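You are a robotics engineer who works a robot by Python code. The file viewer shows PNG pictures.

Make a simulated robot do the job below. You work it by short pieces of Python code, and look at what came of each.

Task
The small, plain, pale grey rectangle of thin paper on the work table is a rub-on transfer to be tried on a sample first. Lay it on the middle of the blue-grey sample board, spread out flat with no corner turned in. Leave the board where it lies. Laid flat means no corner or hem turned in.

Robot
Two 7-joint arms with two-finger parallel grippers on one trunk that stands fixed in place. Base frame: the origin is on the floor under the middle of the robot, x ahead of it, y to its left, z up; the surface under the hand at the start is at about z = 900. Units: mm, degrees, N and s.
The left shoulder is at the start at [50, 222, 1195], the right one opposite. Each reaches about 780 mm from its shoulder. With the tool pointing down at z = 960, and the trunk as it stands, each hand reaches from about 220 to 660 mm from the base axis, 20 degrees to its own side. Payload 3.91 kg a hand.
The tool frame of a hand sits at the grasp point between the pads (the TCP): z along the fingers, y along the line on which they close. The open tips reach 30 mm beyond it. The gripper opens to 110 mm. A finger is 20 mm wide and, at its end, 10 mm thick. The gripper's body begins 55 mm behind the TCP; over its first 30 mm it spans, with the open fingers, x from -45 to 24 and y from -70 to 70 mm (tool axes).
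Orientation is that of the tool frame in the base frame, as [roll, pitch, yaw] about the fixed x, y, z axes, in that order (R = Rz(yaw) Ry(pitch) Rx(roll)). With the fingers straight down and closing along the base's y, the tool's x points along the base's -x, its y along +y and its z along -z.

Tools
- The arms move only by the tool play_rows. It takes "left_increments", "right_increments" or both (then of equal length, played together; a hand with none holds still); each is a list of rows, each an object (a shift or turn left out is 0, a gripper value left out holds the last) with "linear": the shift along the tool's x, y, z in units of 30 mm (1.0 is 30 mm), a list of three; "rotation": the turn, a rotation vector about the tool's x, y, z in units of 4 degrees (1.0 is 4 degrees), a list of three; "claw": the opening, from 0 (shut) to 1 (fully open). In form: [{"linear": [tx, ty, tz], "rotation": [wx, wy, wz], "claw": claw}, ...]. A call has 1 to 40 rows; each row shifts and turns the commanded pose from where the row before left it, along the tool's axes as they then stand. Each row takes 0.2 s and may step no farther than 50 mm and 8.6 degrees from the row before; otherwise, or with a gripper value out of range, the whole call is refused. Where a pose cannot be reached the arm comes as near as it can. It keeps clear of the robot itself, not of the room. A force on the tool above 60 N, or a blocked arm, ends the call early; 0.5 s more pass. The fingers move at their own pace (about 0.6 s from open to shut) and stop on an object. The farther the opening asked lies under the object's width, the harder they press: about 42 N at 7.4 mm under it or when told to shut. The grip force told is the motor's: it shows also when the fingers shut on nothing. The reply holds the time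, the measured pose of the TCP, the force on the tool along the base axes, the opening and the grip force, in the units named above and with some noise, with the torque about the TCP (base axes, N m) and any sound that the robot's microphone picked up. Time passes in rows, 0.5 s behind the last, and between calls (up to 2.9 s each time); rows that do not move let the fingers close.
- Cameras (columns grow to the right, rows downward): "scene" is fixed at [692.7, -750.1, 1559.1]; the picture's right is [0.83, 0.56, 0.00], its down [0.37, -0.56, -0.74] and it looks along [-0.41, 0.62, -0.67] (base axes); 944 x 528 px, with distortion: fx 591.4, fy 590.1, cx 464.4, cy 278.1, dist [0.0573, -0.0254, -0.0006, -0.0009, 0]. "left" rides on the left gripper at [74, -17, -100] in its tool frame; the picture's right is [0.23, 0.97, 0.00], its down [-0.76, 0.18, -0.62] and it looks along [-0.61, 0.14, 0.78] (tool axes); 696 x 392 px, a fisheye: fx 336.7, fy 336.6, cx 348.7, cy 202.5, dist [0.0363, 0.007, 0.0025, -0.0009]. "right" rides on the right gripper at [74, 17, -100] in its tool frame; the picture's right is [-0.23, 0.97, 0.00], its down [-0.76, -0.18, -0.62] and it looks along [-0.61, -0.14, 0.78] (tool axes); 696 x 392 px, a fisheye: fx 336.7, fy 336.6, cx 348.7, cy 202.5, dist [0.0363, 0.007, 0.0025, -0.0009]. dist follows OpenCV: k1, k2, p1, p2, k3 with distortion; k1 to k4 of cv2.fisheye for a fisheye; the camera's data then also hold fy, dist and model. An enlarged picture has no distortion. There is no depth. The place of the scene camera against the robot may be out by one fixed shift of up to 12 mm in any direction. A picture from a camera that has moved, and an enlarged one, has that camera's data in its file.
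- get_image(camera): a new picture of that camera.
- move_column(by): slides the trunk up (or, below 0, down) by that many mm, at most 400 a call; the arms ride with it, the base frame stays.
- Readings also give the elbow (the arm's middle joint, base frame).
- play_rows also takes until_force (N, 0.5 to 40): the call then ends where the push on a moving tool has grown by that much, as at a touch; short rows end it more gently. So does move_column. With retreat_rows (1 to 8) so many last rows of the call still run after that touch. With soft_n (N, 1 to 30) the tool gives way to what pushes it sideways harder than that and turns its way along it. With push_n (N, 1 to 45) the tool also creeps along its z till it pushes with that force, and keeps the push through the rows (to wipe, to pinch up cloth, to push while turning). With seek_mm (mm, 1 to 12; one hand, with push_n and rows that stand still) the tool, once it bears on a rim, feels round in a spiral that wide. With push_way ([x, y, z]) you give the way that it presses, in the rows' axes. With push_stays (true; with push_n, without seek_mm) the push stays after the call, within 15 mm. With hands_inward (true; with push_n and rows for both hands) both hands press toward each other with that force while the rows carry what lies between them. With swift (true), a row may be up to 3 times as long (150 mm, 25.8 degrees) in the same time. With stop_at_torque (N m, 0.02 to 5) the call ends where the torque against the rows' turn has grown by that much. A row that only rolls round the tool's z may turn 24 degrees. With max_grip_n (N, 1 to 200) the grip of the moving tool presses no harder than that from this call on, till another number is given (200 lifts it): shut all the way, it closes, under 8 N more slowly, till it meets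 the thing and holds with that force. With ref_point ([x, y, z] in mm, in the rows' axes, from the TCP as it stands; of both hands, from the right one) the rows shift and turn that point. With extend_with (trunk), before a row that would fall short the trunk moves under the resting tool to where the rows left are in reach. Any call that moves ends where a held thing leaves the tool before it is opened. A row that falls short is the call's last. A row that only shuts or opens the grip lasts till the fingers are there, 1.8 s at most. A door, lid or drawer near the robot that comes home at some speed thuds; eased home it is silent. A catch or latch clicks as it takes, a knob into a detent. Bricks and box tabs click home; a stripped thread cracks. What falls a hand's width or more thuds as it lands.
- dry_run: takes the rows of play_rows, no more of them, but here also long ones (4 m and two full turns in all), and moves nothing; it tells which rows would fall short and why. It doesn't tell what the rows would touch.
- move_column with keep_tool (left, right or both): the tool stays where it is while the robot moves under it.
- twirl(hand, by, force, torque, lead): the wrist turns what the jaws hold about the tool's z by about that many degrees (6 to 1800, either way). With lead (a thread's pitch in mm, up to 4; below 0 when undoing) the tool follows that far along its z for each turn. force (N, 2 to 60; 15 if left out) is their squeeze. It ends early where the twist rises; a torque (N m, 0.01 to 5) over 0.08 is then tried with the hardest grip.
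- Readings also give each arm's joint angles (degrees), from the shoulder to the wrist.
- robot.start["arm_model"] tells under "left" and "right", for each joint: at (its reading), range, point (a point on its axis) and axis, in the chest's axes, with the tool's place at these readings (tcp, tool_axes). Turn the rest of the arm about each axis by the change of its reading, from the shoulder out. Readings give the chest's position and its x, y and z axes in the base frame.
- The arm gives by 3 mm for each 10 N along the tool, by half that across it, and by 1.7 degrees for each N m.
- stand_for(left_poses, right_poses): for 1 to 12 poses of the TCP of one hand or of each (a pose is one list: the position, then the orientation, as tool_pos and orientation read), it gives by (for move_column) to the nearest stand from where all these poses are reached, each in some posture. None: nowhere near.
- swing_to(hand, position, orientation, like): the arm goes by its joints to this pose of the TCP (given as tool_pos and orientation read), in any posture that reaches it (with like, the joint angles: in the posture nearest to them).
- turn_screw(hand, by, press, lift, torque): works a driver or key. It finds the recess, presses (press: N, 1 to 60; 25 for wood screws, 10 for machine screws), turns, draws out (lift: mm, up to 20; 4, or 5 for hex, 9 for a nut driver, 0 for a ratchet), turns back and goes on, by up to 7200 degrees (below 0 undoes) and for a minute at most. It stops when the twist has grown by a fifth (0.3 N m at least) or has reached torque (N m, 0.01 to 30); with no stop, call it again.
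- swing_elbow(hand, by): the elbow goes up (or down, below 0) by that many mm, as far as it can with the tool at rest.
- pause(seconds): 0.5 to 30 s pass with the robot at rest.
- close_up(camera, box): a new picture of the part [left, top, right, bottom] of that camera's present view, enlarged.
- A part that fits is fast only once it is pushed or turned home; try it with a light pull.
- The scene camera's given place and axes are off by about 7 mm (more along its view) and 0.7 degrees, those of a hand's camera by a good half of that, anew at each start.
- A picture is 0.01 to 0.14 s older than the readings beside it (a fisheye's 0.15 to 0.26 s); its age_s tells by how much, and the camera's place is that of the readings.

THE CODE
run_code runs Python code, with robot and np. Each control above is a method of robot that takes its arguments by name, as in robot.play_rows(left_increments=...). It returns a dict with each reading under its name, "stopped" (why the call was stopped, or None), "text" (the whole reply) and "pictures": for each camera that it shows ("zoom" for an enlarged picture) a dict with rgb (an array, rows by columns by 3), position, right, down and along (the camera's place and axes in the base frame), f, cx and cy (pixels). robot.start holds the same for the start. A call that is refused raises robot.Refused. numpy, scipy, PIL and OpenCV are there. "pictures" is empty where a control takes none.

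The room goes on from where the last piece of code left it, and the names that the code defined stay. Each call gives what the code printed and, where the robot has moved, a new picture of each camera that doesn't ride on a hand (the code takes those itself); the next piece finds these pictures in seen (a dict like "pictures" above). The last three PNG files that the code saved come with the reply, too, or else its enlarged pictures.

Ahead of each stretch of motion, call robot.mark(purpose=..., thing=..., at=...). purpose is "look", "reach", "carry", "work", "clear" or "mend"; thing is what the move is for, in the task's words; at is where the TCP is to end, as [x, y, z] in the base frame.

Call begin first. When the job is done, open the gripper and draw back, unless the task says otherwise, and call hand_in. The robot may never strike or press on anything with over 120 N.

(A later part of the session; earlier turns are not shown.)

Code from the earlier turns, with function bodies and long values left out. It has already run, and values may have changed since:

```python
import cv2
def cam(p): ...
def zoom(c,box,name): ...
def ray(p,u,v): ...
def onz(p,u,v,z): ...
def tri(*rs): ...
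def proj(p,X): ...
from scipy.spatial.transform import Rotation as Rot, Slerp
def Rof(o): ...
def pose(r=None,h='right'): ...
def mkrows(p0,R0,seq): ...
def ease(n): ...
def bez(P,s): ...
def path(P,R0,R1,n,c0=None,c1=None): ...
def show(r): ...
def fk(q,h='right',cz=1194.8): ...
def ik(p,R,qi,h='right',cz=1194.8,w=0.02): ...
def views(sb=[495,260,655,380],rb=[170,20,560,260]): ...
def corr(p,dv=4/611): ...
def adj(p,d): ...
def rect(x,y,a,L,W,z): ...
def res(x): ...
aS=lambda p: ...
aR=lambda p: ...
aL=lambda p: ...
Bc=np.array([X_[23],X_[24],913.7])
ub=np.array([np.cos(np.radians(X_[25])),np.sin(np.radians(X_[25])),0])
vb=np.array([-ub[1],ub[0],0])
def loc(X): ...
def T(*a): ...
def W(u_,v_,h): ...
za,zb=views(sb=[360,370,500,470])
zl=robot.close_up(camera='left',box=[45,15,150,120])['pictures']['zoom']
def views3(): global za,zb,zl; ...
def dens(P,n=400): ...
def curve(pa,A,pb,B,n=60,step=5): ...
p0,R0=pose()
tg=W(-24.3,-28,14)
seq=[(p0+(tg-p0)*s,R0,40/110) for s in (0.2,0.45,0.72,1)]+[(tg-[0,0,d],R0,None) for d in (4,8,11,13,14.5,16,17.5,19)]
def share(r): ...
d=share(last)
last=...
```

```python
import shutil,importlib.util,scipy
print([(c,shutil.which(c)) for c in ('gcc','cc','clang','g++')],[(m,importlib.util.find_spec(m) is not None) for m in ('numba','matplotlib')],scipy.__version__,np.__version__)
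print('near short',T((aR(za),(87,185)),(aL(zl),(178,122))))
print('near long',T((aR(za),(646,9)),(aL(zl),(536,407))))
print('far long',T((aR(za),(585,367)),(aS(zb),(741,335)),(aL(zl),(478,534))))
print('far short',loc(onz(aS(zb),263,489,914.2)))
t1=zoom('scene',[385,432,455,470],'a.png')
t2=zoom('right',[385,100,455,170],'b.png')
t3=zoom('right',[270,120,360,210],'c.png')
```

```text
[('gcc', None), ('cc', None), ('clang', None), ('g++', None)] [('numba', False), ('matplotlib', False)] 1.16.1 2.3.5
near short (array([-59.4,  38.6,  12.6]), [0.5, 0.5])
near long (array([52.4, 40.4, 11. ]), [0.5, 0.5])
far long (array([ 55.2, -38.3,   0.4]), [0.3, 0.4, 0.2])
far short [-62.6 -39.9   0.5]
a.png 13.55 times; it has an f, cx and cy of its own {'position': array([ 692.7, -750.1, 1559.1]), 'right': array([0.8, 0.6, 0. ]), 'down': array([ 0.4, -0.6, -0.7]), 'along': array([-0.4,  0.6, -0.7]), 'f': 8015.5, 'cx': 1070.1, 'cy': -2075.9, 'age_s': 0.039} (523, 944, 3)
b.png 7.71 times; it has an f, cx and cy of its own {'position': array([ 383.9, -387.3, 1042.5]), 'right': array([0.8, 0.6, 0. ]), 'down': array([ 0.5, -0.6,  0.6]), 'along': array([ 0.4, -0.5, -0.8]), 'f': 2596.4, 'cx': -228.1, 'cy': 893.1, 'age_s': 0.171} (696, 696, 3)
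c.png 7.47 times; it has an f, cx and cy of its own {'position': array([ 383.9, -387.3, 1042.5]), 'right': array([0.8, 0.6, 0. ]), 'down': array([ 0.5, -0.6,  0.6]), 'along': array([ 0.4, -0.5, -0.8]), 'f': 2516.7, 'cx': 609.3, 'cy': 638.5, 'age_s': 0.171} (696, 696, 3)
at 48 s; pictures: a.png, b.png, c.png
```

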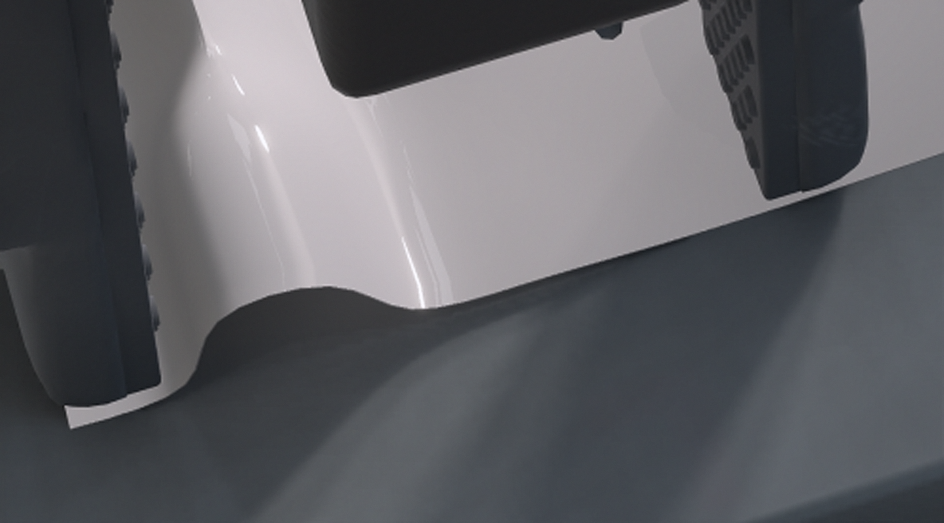

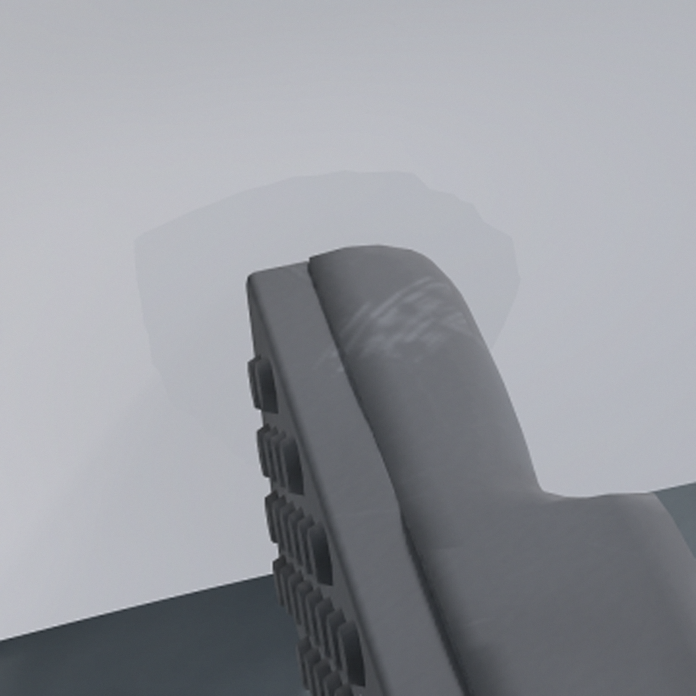

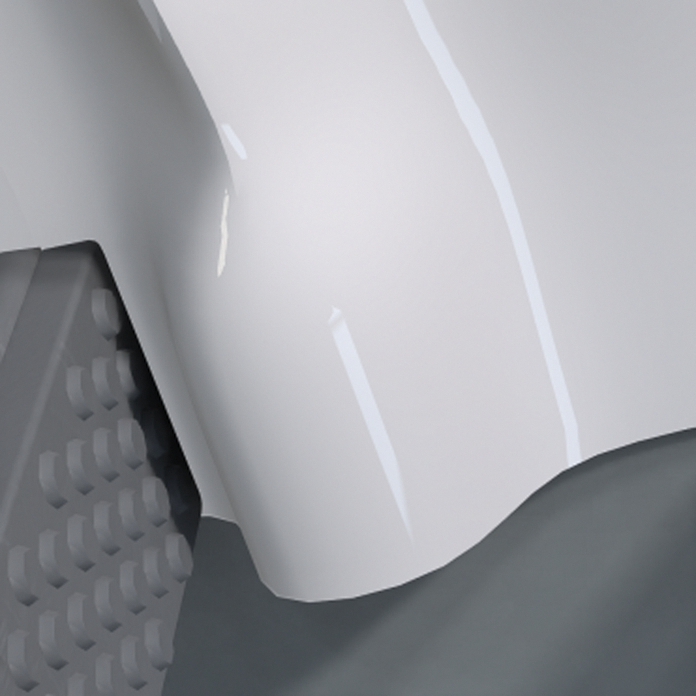

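```python
src=r'''
import numpy as np, scipy.sparse as sp
from scipy.linalg import solveh_banded
class Sheet:
    def __init__(s,ky=0.06,Y=20.,L=90.,nx=47,ny=29):
        s.nx,s.ny=nx,ny; U,V=np.meshgrid(np.linspace(0,129.5,nx),np.linspace(-40,40,ny),indexing='ij')
        s.x=np.c_[U.ravel(),V.ravel(),np.zeros(nx*ny)]; s.m=s.x.copy(); I=lambda i,j:i*ny+j; F=[]
        for i in range(nx-1):
            for j in range(ny-1):
                a,b,c,d=I(i,j),I(i+1,j),I(i+1,j+1),I(i,j+1)
                F+= [(a,b,c),(a,c,d)] if (i+j)%2 else [(a,b,d),(b,c,d)]
        s.F=np.array(F); E={}
        for f in F:
            for k in range(3): E[(f[k],f[(k+1)%3])]=f[(k+2)%3]
        s.E=np.array(sorted({tuple(sorted(e)) for e in E}))
        s.H=np.array([(a,b,E[(a,b)],E[(b,a)]) for a,b in s.E if (a,b) in E and (b,a) in E])
        x=s.x; s.l0=np.linalg.norm(x[s.E[:,0]]-x[s.E[:,1]],axis=1)
        l=np.linalg.norm(x[s.H[:,0]]-x[s.H[:,1]],axis=1); A=129.5/(nx-1)*80/(ny-1)
        s.kb=l*l/A; s.ty=ky*A/l; s.t0=np.zeros(len(l)); s.Y=Y; s.g=A/L**3; s.kc=30.; s.n=nx*ny*3; s.bw=(2*ny+2)*3+2
        s.ie=s.idx(s.E); s.ih=s.idx(s.H); s.iv=s.idx(np.arange(nx*ny)[:,None]); s.boxes=[]
    def idx(s,A):
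        D=(A[:,:,None]*3+np.arange(3)).reshape(len(A),-1); a,b=np.triu_indices(D.shape[1])
        lo=np.minimum(D[:,a],D[:,b]); hi=np.maximum(D[:,a],D[:,b])
        return D,a,b,(lo*(s.bw+1)+hi-lo).ravel()
    def ang(s,x,g=False):
        x0,x1,x2,x3=[x[s.H[:,k]] for k in range(4)]; e=x1-x0; l=np.linalg.norm(e,axis=1,keepdims=True)
        n1=np.cross(e,x2-x0); n2=np.cross(x3-x0,e)
        t=np.arctan2((np.cross(n1,n2)*e).sum(1)/l[:,0],(n1*n2).sum(1))
        if not g: return t
        g2=-l*n1/(n1*n1).sum(1,keepdims=True); g3=-l*n2/(n2*n2).sum(1,keepdims=True)
        a=((x2-x0)*e).sum(1,keepdims=True)/l**2; b=((x3-x0)*e).sum(1,keepdims=True)/l**2
        return t,np.c_[-(1-a)*g2-(1-b)*g3,-a*g2-b*g3,g2,g3]
    def sdf(s,x,b):
        c,h,r=b[:3]; p=x-c; q=np.abs(p)-(h-r); qp=np.maximum(q,0); n=np.linalg.norm(qp,axis=1)
        d=n+np.minimum(q.max(1),0)-r
        N=np.where(n[:,None]>0,qp/np.maximum(n,1e-9)[:,None],np.eye(3)[q.argmax(1)])*np.sign(p)
        return d,N
    def step(s,boxes=(),pin=None,it=8,floor=None):
        boxes=list(boxes)+[floor or (np.array([0,0,-500.]),np.array([1e3,1e3,500.]),1.,0.25,np.zeros(3))]
        xp=s.x.copy(); fr=[]
        for b in boxes:
            d,N=s.sdf(xp+b[4],b); k=np.where(d<0)[0]; fr.append((k,N[k],b[3]*s.kc*-d[k],b[4]))
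        def en(x,g=False):
            dv=x[s.E[:,0]]-x[s.E[:,1]]; l=np.linalg.norm(dv,axis=1); r=l-s.l0
            t=s.ang(x,g); 
            if g: t,J=t
            de=t-s.t0; dc=np.clip(de,-s.ty,s.ty); hv=0.15; mo=dc+hv*(de-dc)
            e=.5*s.Y*r@r+(s.kb*(dc*(de-.5*dc)+.5*hv*(de-dc)**2)).sum()+s.g*x[:,2].sum()+.5*1e-6*((x-xp)**2).sum()
            G=1e-6*(x-xp); G[:,2]+=s.g; Hv=np.tile(np.eye(3)*1e-6,(len(x),1,1)) if g else None
            for b in boxes:
                d,N=s.sdf(x,b); k=d<0; e+=.5*s.kc*d[k]@d[k]
                if g:
                    G[k]+=s.kc*d[k,None]*N[k]; w=np.where(k,s.kc,2e-4/np.maximum(d,2e-3)*(d<1)); Hv+=w[:,None,None]*N[:,:,None]*N[:,None]
            for k,N,f,v in fr:
                if len(k):
                    u=x[k]-xp[k]-v; u-=N*(u*N).sum(1,keepdims=True); m=np.sqrt((u*u).sum(1)+.03**2); e+=f@m
                    if g: G[k]+=(f/m)[:,None]*u; Hv[k]+=(f/m)[:,None,None]*(np.eye(3)-N[:,:,None]*N[:,None])
            if pin is not None:
                k,P=pin; u=x[k]-P; e+=.5*5*(u*u).sum()
                if g: G[k]+=5*u; Hv[k]+=5*np.eye(3)
            if not g: return e
            dn=dv/l[:,None]; Je=np.c_[dn,-dn]; G=G.ravel()
            G=G+np.bincount(s.ie[0].ravel(),(s.Y*r[:,None]*Je).ravel(),s.n)+np.bincount(s.ih[0].ravel(),((s.kb*mo)[:,None]*J).ravel(),s.n)
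            kb=s.kb*np.where(np.abs(de)>s.ty,mo/np.where(de==0,1,de),1); sz=s.n*(s.bw+1)
            K6=np.kron([[1,-1],[-1,1]],np.eye(3))[s.ie[1],s.ie[2]]
            w=np.concatenate([(s.Y*Je[:,s.ie[1]]*Je[:,s.ie[2]]+(s.Y*.05*np.maximum(r,0)/l)[:,None]*K6).ravel(),(kb[:,None]*J[:,s.ih[1]]*J[:,s.ih[2]]).ravel(),Hv[:,s.iv[1],s.iv[2]].ravel()])
            return e,G,np.bincount(np.concatenate([s.ie[3],s.ih[3],s.iv[3]]),w,sz).reshape(s.n,-1).T
        x=s.x; hist=[]
        for i in range(it):
            e,G,A=en(x,True); hist.append(e)
            d=-solveh_banded(A,G,lower=True,overwrite_ab=True,check_finite=False).reshape(-1,3)
            a=min(1,4/np.abs(d).max())
            while en(x+a*d)>max(hist[-3:]) and a>1e-3: a*=.5
            x=x+a*d
            if np.abs(d).max()<.01: break
        s.x=x; de=s.ang(x)-s.t0; s.t0+=de-np.clip(de,-s.ty,s.ty)
    def grid(s): return s.x.reshape(s.nx,s.ny,3)
    def stats(s):
        x=s.x;F=s.F; a=np.cross(x[F[:,1]]-x[F[:,0]],x[F[:,2]]-x[F[:,0]])[:,2]/2; g=s.grid()
        return dict(cover=round(a.sum()/129.5/80,3),flip=round(-a[a<0].sum(),1),zmax=round(x[:,2].max(),1),edge=round(g[-1,0,0]-g[0,0,0],1),mid=round(g[-1,s.ny//2,0]-g[0,s.ny//2,0],1),cz=round(g[0,0,2],1),mz=round(g[0,s.ny//2,2],1))
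def box(u0,u1,v0,v1,z,vel=(0,0,0),mu=0.8,r=1.5):
    return (np.array([(u0+u1)/2,(v0+v1)/2,z+40.]),np.array([(u1-u0)/2,(v1-v0)/2,40.]),r,mu,np.array(vel,float))
def pinch(S):
    m=S.m; a=np.where((m[:,0]<6)&(abs(m[:,1])<9))[0]; b=np.where((m[:,0]>49)&(m[:,0]<57)&(abs(m[:,1])<9))[0]
    S.x[:,2]+=np.where(abs(m[:,0]-28)<22,2.1*(1+np.cos((m[:,0]-28)/22*np.pi)),0)
    for d in list(np.linspace(.5,19.2,28))+[19.2]*2:
        S.step([box(-1+d,8+d,-10,10,.2,mu=0),box(48-d,57-d,-10,10,.2,mu=0)],(np.r_[a,b],np.r_[m[a]+[d,0,0],m[b]-[d,0,0]]))
def relax(S,n=4):
    ty=S.ty; S.ty=ty*50
    for i in range(n): S.step(it=15)
    S.ty=ty
def draw(L,name):
    import cv2
    im=np.full((170*len(L),900,3),255,np.uint8)
    for k,(t,g) in enumerate(L):
        y0=170*k+160; cv2.line(im,(0,y0),(900,y0),(160,160,160)); cv2.putText(im,t,(5,y0-145),0,.45,(0,0,0))
        for j,c in ((0,(255,0,0)),(g.shape[1]//4,(0,160,0)),(g.shape[1]//2,(0,0,255)),(-1,(200,0,200))):
            cv2.polylines(im,[np.int32(np.c_[(g[:,j,0]-g[-1,g.shape[1]//2,0])*5+800,y0-g[:,j,2]*5])],False,c,1,cv2.LINE_AA)
    cv2.imwrite(name,im)
'''
open('mysheet.py','w').write(src)
import time,copy
ms={}; exec(src,ms)
t=time.time(); S=ms['Sheet'](ky=0.05,Y=10); ms['pinch'](S); L=[('pinch '+str(S.stats()),S.grid().copy())]; print(time.time()-t)
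ms['relax'](S); L.append(('free '+str(S.stats()),S.grid().copy())); print(S.stats(),time.time()-t); ms['draw'](L,'a.png')
```

```text
2.289583206176758
{'cover': np.float64(0.747), 'flip': np.float64(4.0), 'zmax': np.float64(24.5), 'edge': np.float64(96.8), 'mid': np.float64(96.9), 'cz': np.float64(0.0), 'mz': np.float64(0.6)} 2.742464065551758
at 48 s; pictures: a.png
```

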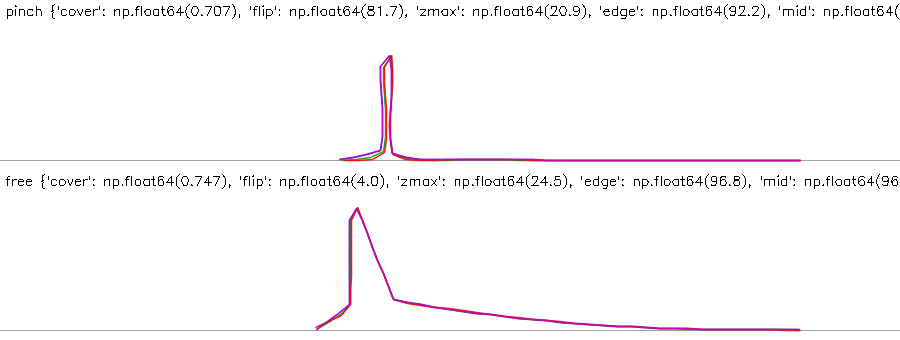

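```python
def st(S): return ' '.join(f'{k}={v}' for k,v in S.stats().items())
L=[];SS={}
for Y in (0.1,0.4,2):
    S=ms['Sheet'](ky=10,Y=Y); S.kc=5.; ms['pinch'](S); SS[Y]=S; L.append((f'Y{Y} pinch '+st(S),S.grid().copy()))
    for ky,al in ((0.05,1),(0.02,0.7)):
        S2=copy.deepcopy(S); th=S2.ang(S2.x); ty=S2.ty/10*ky; S2.t0=al*(th-np.clip(th,-ty,ty)); ms['relax'](S2,6); L.append((f'Y{Y} ky{ky} a{al} '+st(S2),S2.grid().copy()))
ms['draw'](L,'a.png')
```

```text
at 48 s; pictures: a.png
```

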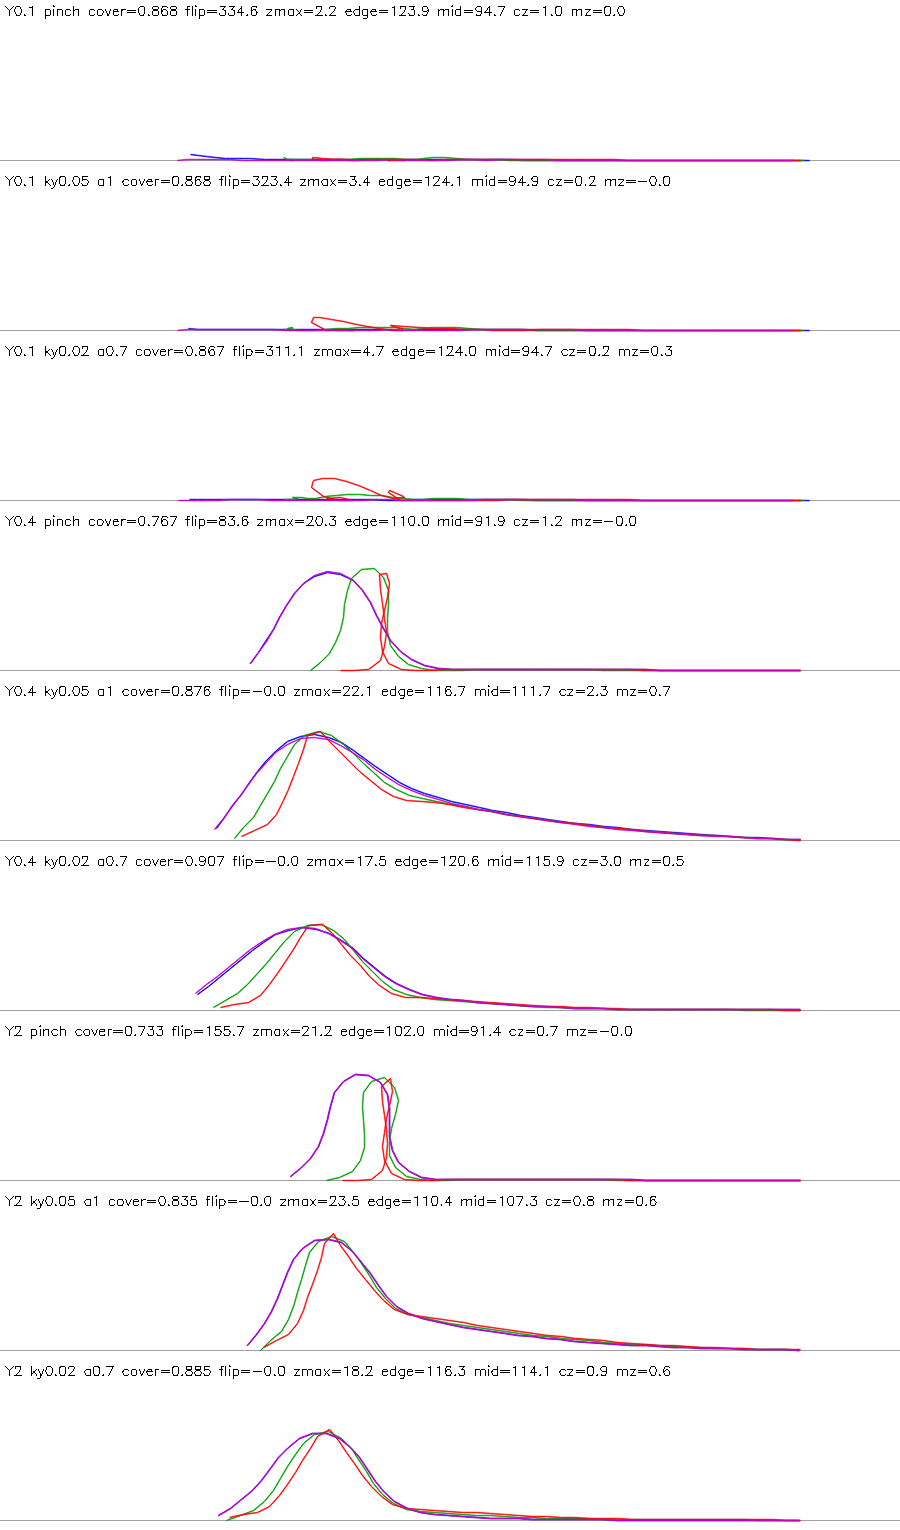

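```python
p0,R0=pose()
R0c=Rof([180.2,0.1,142.4]); Rq=Rof([180,0,52.5])
tg=W(-37,0,34)
seq=[(p0+[0,0,h],R0c,None) for h in (3,14,28)]
w=np.array([2,5,8,8.4,8.4,8.4,8.4,8.4,8.4,8.4,8,5.5,2.7]);s_=np.cumsum(w)/w.sum()
sl=Slerp([0,1],Rot.concatenate([R0c,Rq]))
a=p0+[0,0,28]
for k,s1 in enumerate(s_):
    P=a+(tg-a)*s1; P[2]=tg[2]+[3,6,6,6,6,6,6,5,4,3,2,1,0][k]
    seq.append((P,sl(min(s1,1)),(55 if k<5 else 46)/110))
rows=mkrows(p0-[0,0,4],R0c,seq)
d=robot.dry_run(right_increments=rows)['text']; print(d)
if d.startswith('every'):
    robot.mark(purpose='reach',thing='waves in the rub-on transfer paper',at=W(-37,0,0).tolist())
    last=robot.play_rows(right_increments=rows); show(last); print(loc(pose()[0]))
    views3()
```

```text
every row is in reach
stopped None
clock 51.9
right_tool_pos [399.9, -436.2, 974.6]
right_orientation [-179.9, -0.1, 52.4]
right_contact_force [-0.2, 0.4, 0.5]
right_wrist_torque [0.01, -0.03, 0.01]
right_grip_width 46.4
right_finger_force 0.0
right_joint angles [62.1, 78.8, -63.8, 98.7, -95.2, 89.5, -33.7]
right_elbow [122.3, -512.2, 1168.3]
[-37.8   1.1  60.9]
at 52 s; pictures: scene, a.png, b.png, c.png
```

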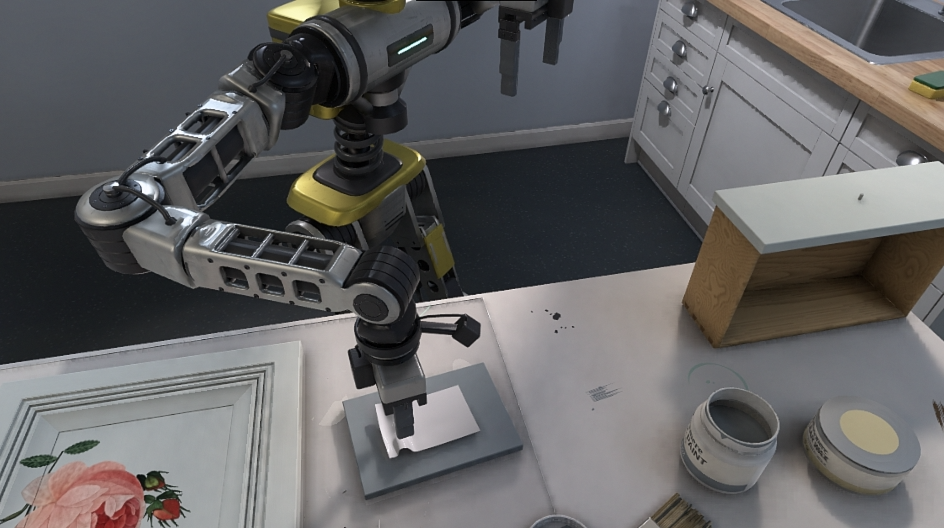

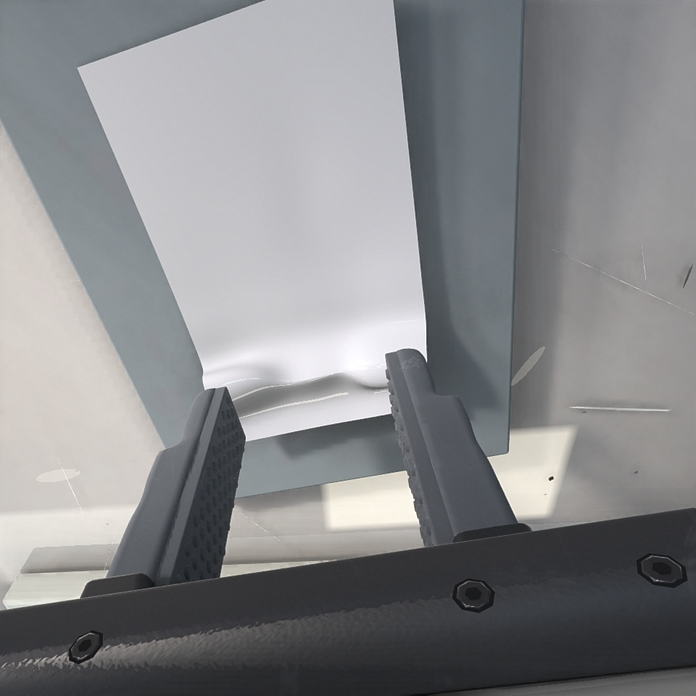

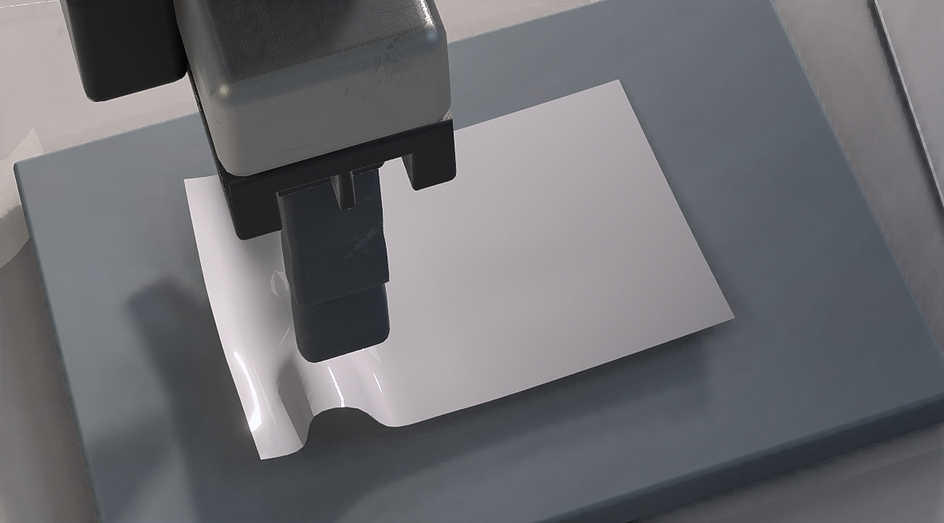

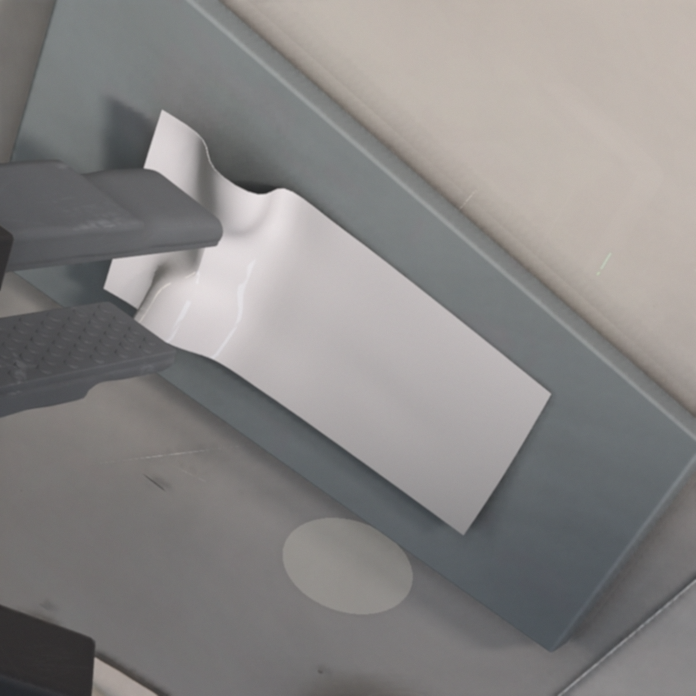

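```python
print('near short',T((aS(zb),(184,178)),(aL(zl),(162,109))))
print('far short',T((aL(zl),(104,288)),(aS(zb),(261,459))))
print('near long',T((aL(zl),(551,395)),(aS(zb),(618,79))))
print('far long',T((aR(za),(77,68)),(aS(zb),(735,318)),(aL(zl),(464,535))))
def onv(p,uv,v):
    o,d=ray(p,*uv); t=(v-(o-Bc)@vb)/(d@vb); return loc(o+t*d)
print('far',[onv(aS(zb),uv,-37.5) for uv in [(261,459),(298,450),(310,420),(322,410),(348,407),(370,415),(385,426),(410,425)]])
print('near',[onv(aL(zl),uv,41) for uv in [(162,109),(200,136),(212,165),(235,186),(260,194),(284,188),(300,197)]])
print('ridge',[loc(onz(aR(za),*uv,913.7+h)) for uv,h in [((235,389),17),((290,384),13),((345,374),14),((375,388),19)]])
```

```text
near short (array([-61.5,  40.2,  14.7]), [0.5, 0.5])
far short (array([-62.2, -39.2,  12.1]), [0.3, 0.3])
near long (array([52.2, 42.2,  1.9]), [0.0, 0.0])
far long (array([54.8, -8.2, 25.2]), [39.8, 34.4, 11.5])
far [array([-61.7, -37.5,   9.1]), array([-53.1, -37.5,   8.2]), array([-49.5, -37.5,  18.9]), array([-46.5, -37.5,  21.5]), array([-40.5, -37.5,  19.5]), array([-35.6, -37.5,  13.5]), array([-32.4, -37.5,   7. ]), array([-26.5, -37.5,   4.2])]
near [array([-61.4,  41. ,  15.6]), array([-52.4,  41. ,  13.9]), array([-42.8,  41. ,  22. ]), array([-35.7,  41. ,  23. ]), array([-32.5,  41. ,  17.8]), array([-33.8,  41. ,   6.6]), array([-30.4,  41. ,   4.7])]
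ridge [array([-37.6,  27.7,  17. ]), array([-42. ,   9.7,  13. ]), array([-41.9,  -9.6,  14. ]), array([-46.6, -18.6,  19. ])]
at 52 s; pictures: none, as the robot has not moved
```

```python
p0,R0=pose()
tg=W(-43.5,1.2,7)
seq=path([p0,tg+[0,0,20],tg+[0,0,12],tg],R0,R0,7,50/110,50/110)
robot.mark(purpose='work',thing='press the rub-on transfer paper flat',at=W(-43.5,1.2,0).tolist())
last=robot.play_rows(right_increments=mkrows(p0,R0,seq)); show(last); print(loc(pose()[0]))
views3()
```

```text
stopped None
clock 53.7
right_tool_pos [397.7, -440.8, 950.7]
right_orientation [-179.9, -0.1, 52.4]
right_contact_force [0.2, -0.6, 2.3]
right_wrist_torque [0.0, 0.0, 0.0]
right_grip_width 50.4
right_finger_force 0.1
right_joint angles [59.3, 79.1, -65.1, 98.2, -96.1, 85.5, -34.4]
right_elbow [117.6, -511.4, 1165.5]
[-42.7  -0.   37. ]
at 54 s; pictures: scene, a.png, b.png, c.png
```

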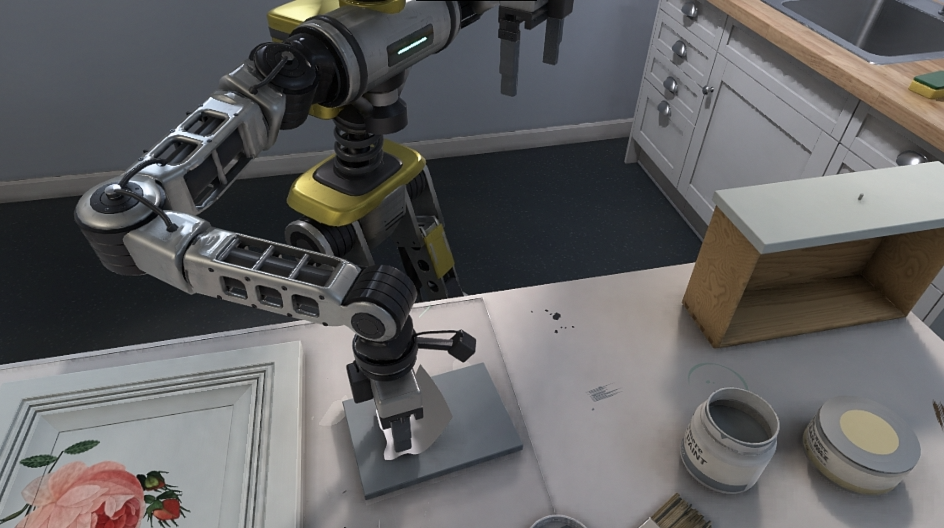

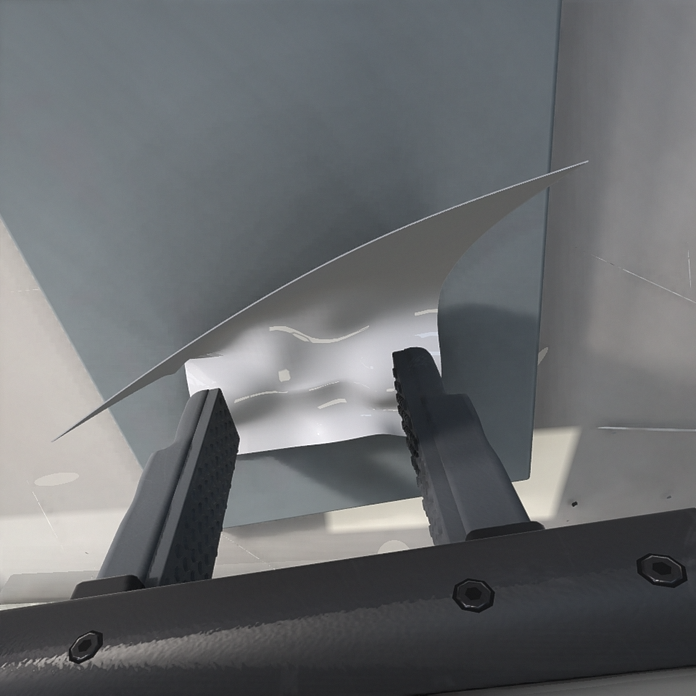

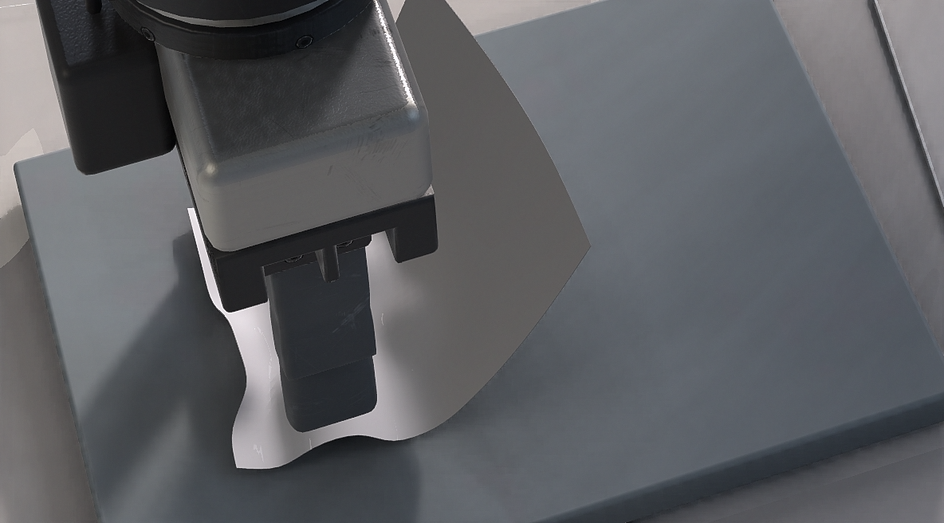

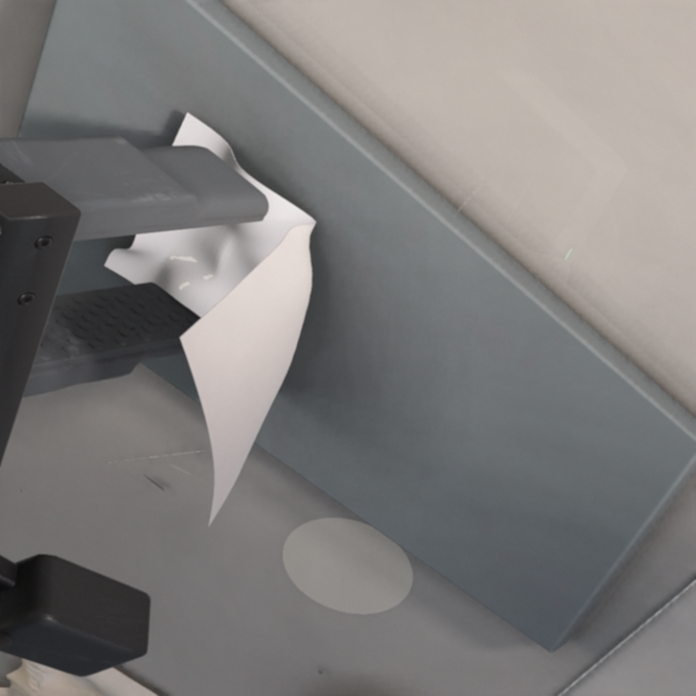

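```python
last=robot.play_rows(right_increments=[{'linear':[0,0,1.5/30]}]*4+[{}]*8,push_n=20); show(last); share(last); print(loc(pose()[0]))
views3()
```

```text
stopped None
clock 56.5
right_tool_pos [397.3, -439.4, 942.5]
right_orientation [180.0, -0.4, 52.4]
right_contact_force [-0.7, 0.3, 17.9]
right_wrist_torque [0.03, 0.11, 0.0]
right_grip_width 50.4
right_finger_force 0.1
right_joint angles [58.3, 78.7, -65.4, 97.5, -96.5, 84.1, -34.6]
right_elbow [118.6, -509.0, 1162.7]
F(u,v,z) -1.3 0.9 20.36 centre of pressure u -0.3 v 3.9
[-41.9   1.2  28.8]
at 57 s; pictures: scene, a.png, b.png, c.png
```

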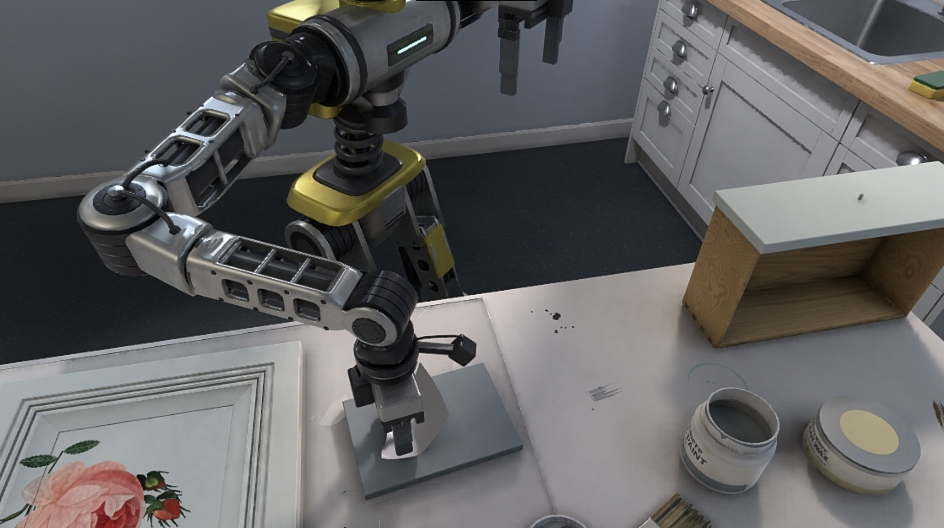

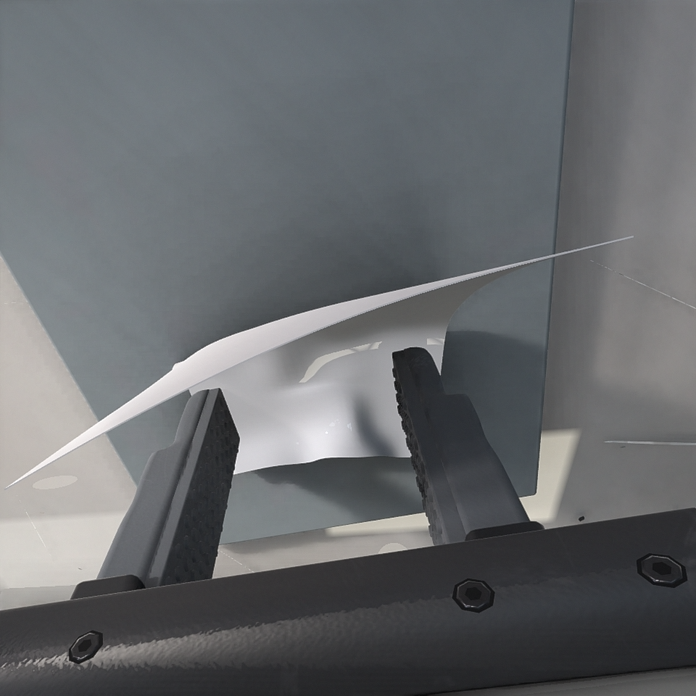

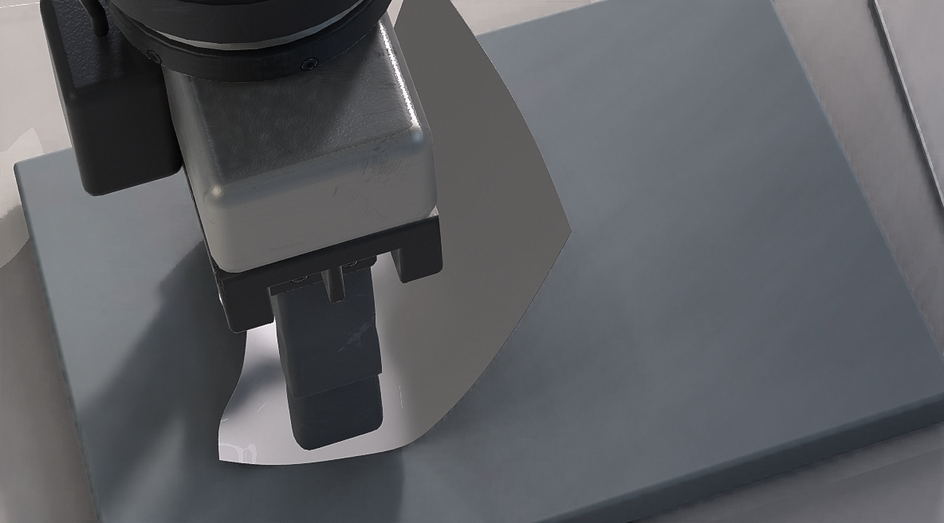

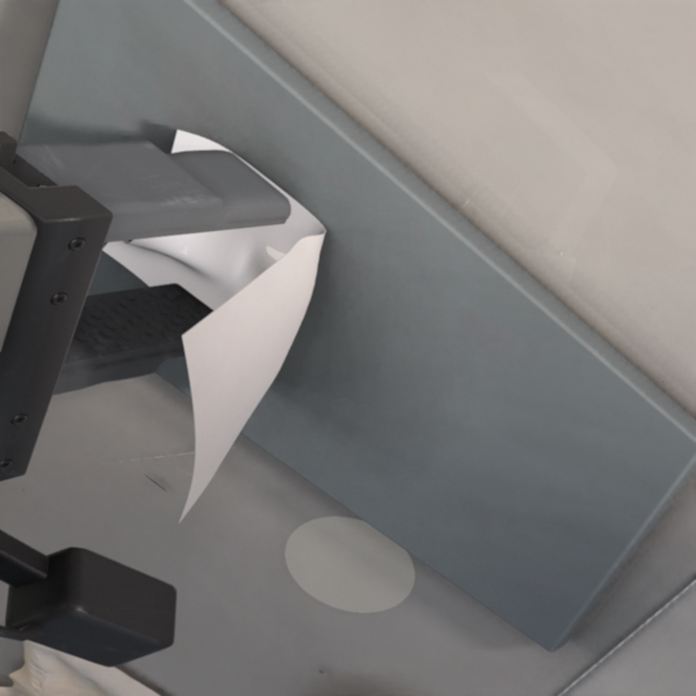

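```python
zb_prev=zb
last=robot.pause(seconds=4); share(last)
t=robot.close_up(camera='scene',box=[360,370,500,470])['pictures']['zoom']
print('change',(np.abs(cv2.GaussianBlur(t['rgb'],(5,5),0).astype(int)-cv2.GaussianBlur(zb_prev['rgb'],(5,5),0)).max(2)>20).sum())
p0,R0=pose()
seq=[(p0+[0,0,h],R0,None) for h in (3,7,12,18,25,32,38,41)]
robot.mark(purpose='reach',thing='bend in the rub-on transfer paper',at=(p0+[0,0,35]).tolist())
last=robot.play_rows(right_increments=mkrows(p0,R0,seq)); show(last); print(loc(pose()[0]))
views3()
```

```text
F(u,v,z) -0.4 0.4 18.01 centre of pressure u -2.1 v 7.6
change 1887
stopped None
clock 62.5
right_tool_pos [397.4, -440.1, 974.3]
right_orientation [-179.9, -0.3, 52.5]
right_contact_force [-0.3, -0.6, 0.2]
right_wrist_torque [0.0, 0.01, 0.0]
right_grip_width 50.5
right_finger_force 0.1
right_joint angles [61.2, 79.6, -62.9, 98.9, -94.9, 89.4, -34.3]
right_elbow [115.9, -516.1, 1169.6]
[-42.4   0.7  60.6]
at 63 s; pictures: scene, a.png, b.png, c.png
```

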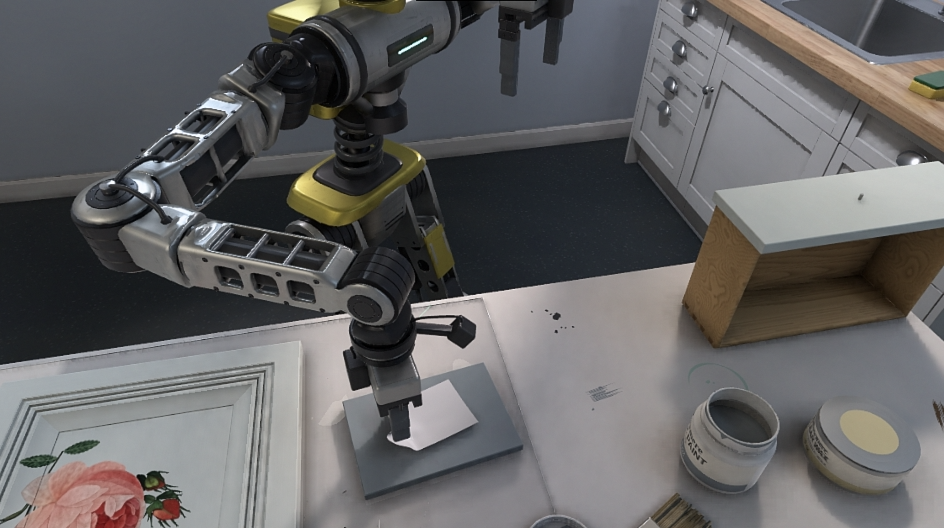

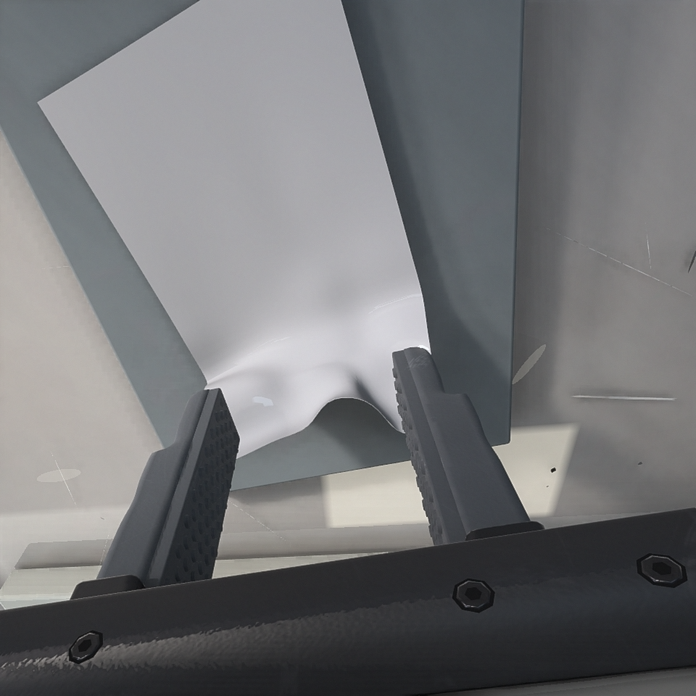

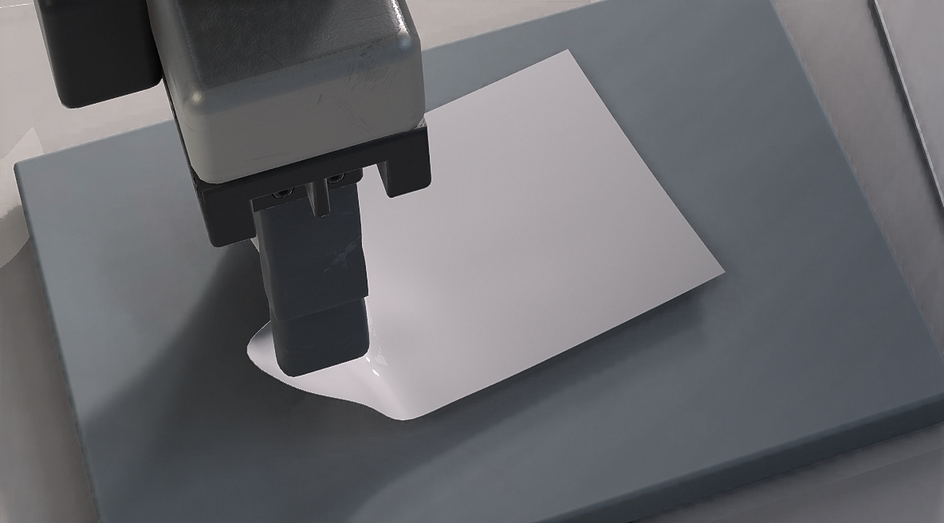

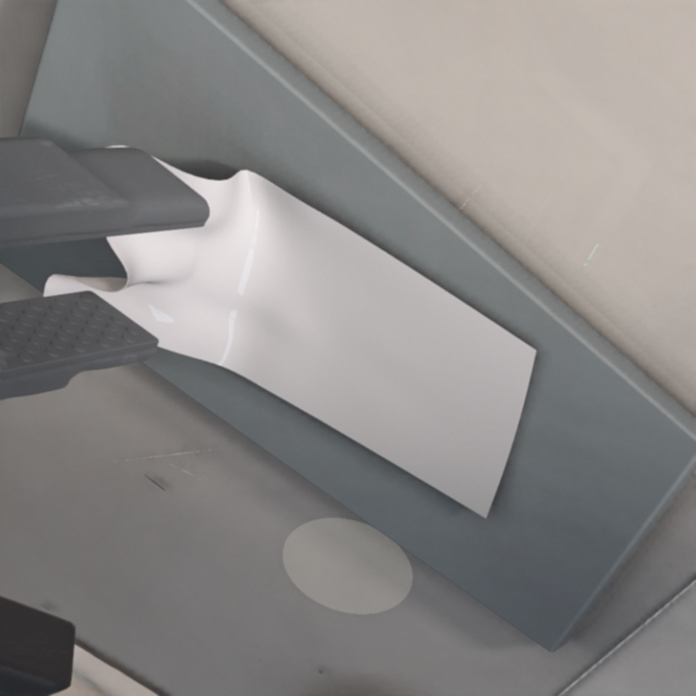

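```python
print('near long',T((aL(zl),(537,350)),(aS(zb),(568,49)),(aR(za),(37,102))))
print('far long',T((aS(zb),(726,272)),(aL(zl),(487,518))))
print('far valley',T((aS(zb),(405,420)),(aL(zl),(220,364))))
print('near valley',T((aR(za),(204,382)),(aL(zl),(247,170))))
print('ripple',T((aR(za),(342,398)),(aL(zl),(127,280))))
z6=zoom('right',[275,95,435,205],'a.png')
zs6=zoom('scene',[372,400,442,462],'b.png')
zl6=zoom('left',[45,25,100,80],'c.png')
```

```text
near long (array([42.7, 54.9,  2.7]), [0.6, 0.1, 0.4])
far long (array([ 57. , -23.5,   5.3]), [0.2, 0.2])
far valley (array([-28.8, -38.3,   9.1]), [1.1, 1.1])
near valley (array([-42.1,  39.2,   8.9]), [0.2, 0.2])
ripple (array([-44.5,  -9. ,  34.4]), [0.2, 0.2])
a.png 4.14 times; it has an f, cx and cy of its own {'position': array([ 455.5, -393.8, 1075. ]), 'right': array([ 0.6, -0.8, -0. ]), 'down': array([-0.6, -0.5,  0.6]), 'along': array([-0.5, -0.4, -0.8]), 'f': 1394.7, 'cx': 319.5, 'cy': 576.8, 'age_s': 0.159} (696, 696, 3)
b.png 8.48 times; it has an f, cx and cy of its own {'position': array([ 692.7, -750.1, 1559.1]), 'right': array([0.8, 0.6, 0. ]), 'down': array([ 0.4, -0.6, -0.7]), 'along': array([-0.4,  0.6, -0.7]), 'f': 5015.0, 'cx': 956.5, 'cy': -1032.6, 'age_s': 0.093} (523, 944, 3)
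c.png 4.95 times; it has an f, cx and cy of its own {'position': array([ 265.9,  -47.3, 1339.2]), 'right': array([-0.2,  1. , -0. ]), 'down': array([0.8, 0.2, 0.6]), 'along': array([ 0.6,  0.1, -0.8]), 'f': 1667.9, 'cx': 2242.1, 'cy': 1384.0, 'age_s': 0.207} (696, 696, 3)
at 63 s; pictures: a.png, b.png, c.png
```

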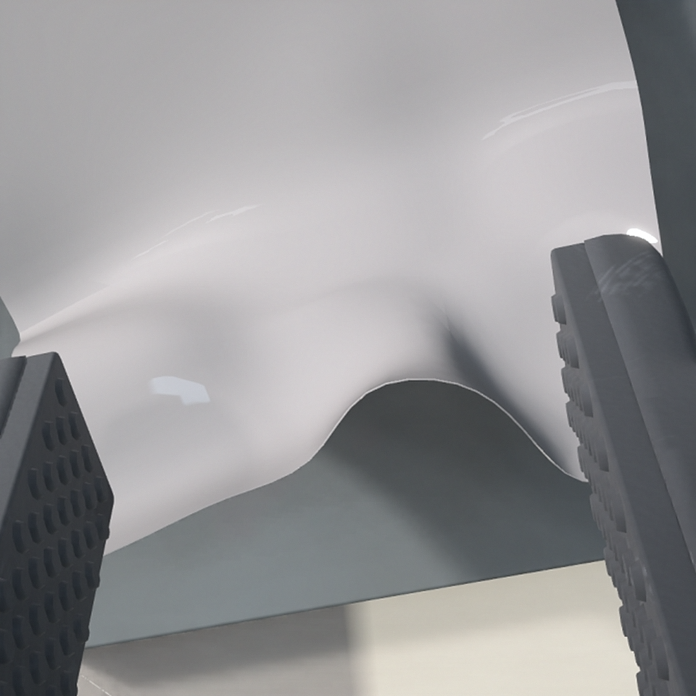

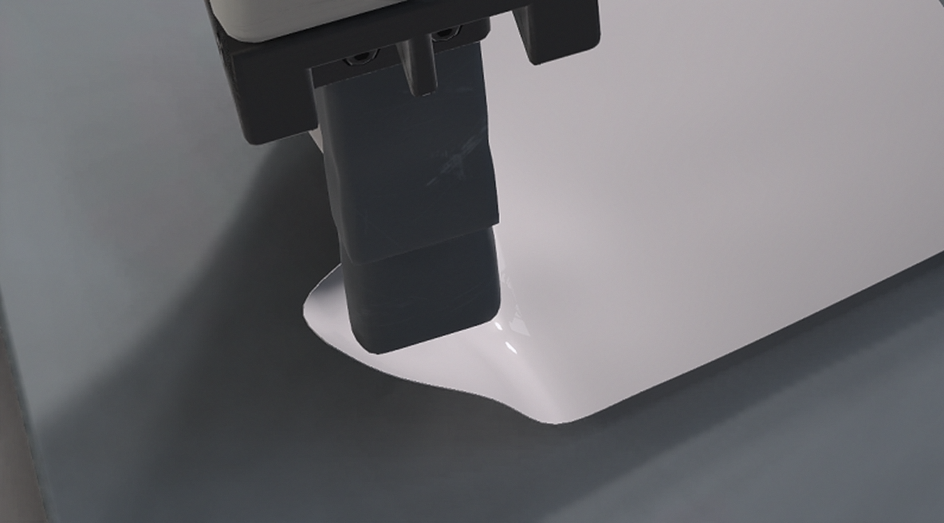

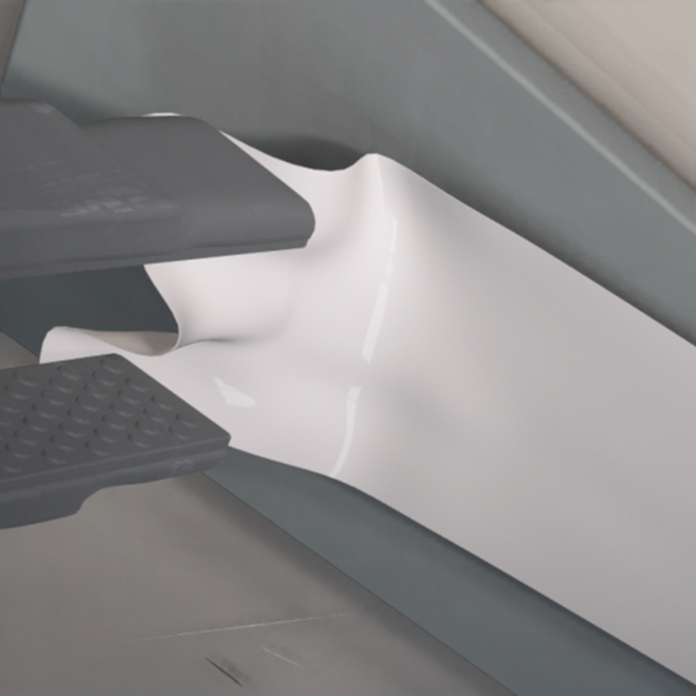

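```python
p0,R0=pose()
R1=Rof([180,-0.1,62.3])
tg=W(-33.5,0.5,3)
seq=path([p0,tg+[0,0,29],tg+[0,0,24],tg+[0,0,12],tg],R0,R1,9)
sl=Slerp([0,1],Rot.concatenate([R0,R1]))
seq=[(a,sl(min(1,(k+1)/5)),(50.4 if k<7 else 54)/110) for k,(a,b,c) in enumerate(seq)]
robot.mark(purpose='work',thing='press the rub-on transfer paper flat',at=W(-33.5,0.5,0).tolist())
last=robot.play_rows(right_increments=mkrows(p0,R0,seq))
last=robot.play_rows(right_increments=[{'linear':[0,0,1.5/30]}]*2+[{}]*8,push_n=18); show(last); share(last); print(loc(pose()[0]))
views3()
```

```text
stopped None
clock 67.0
right_tool_pos [404.2, -434.2, 942.9]
right_orientation [-180.0, -0.2, 62.0]
right_contact_force [-2.8, -0.9, 19.8]
right_wrist_torque [-0.03, 0.26, 0.05]
right_grip_width 54.3
right_finger_force 0.0
right_joint angles [57.9, 77.1, -64.3, 97.0, -97.3, 85.1, -43.4]
right_elbow [123.5, -508.7, 1157.9]
F(u,v,z) -1.3 1.2 18.12 centre of pressure u -7.9 v 8.4
[-33.5  -1.1  29.2]
at 67 s; pictures: scene, a.png, b.png, c.png
```

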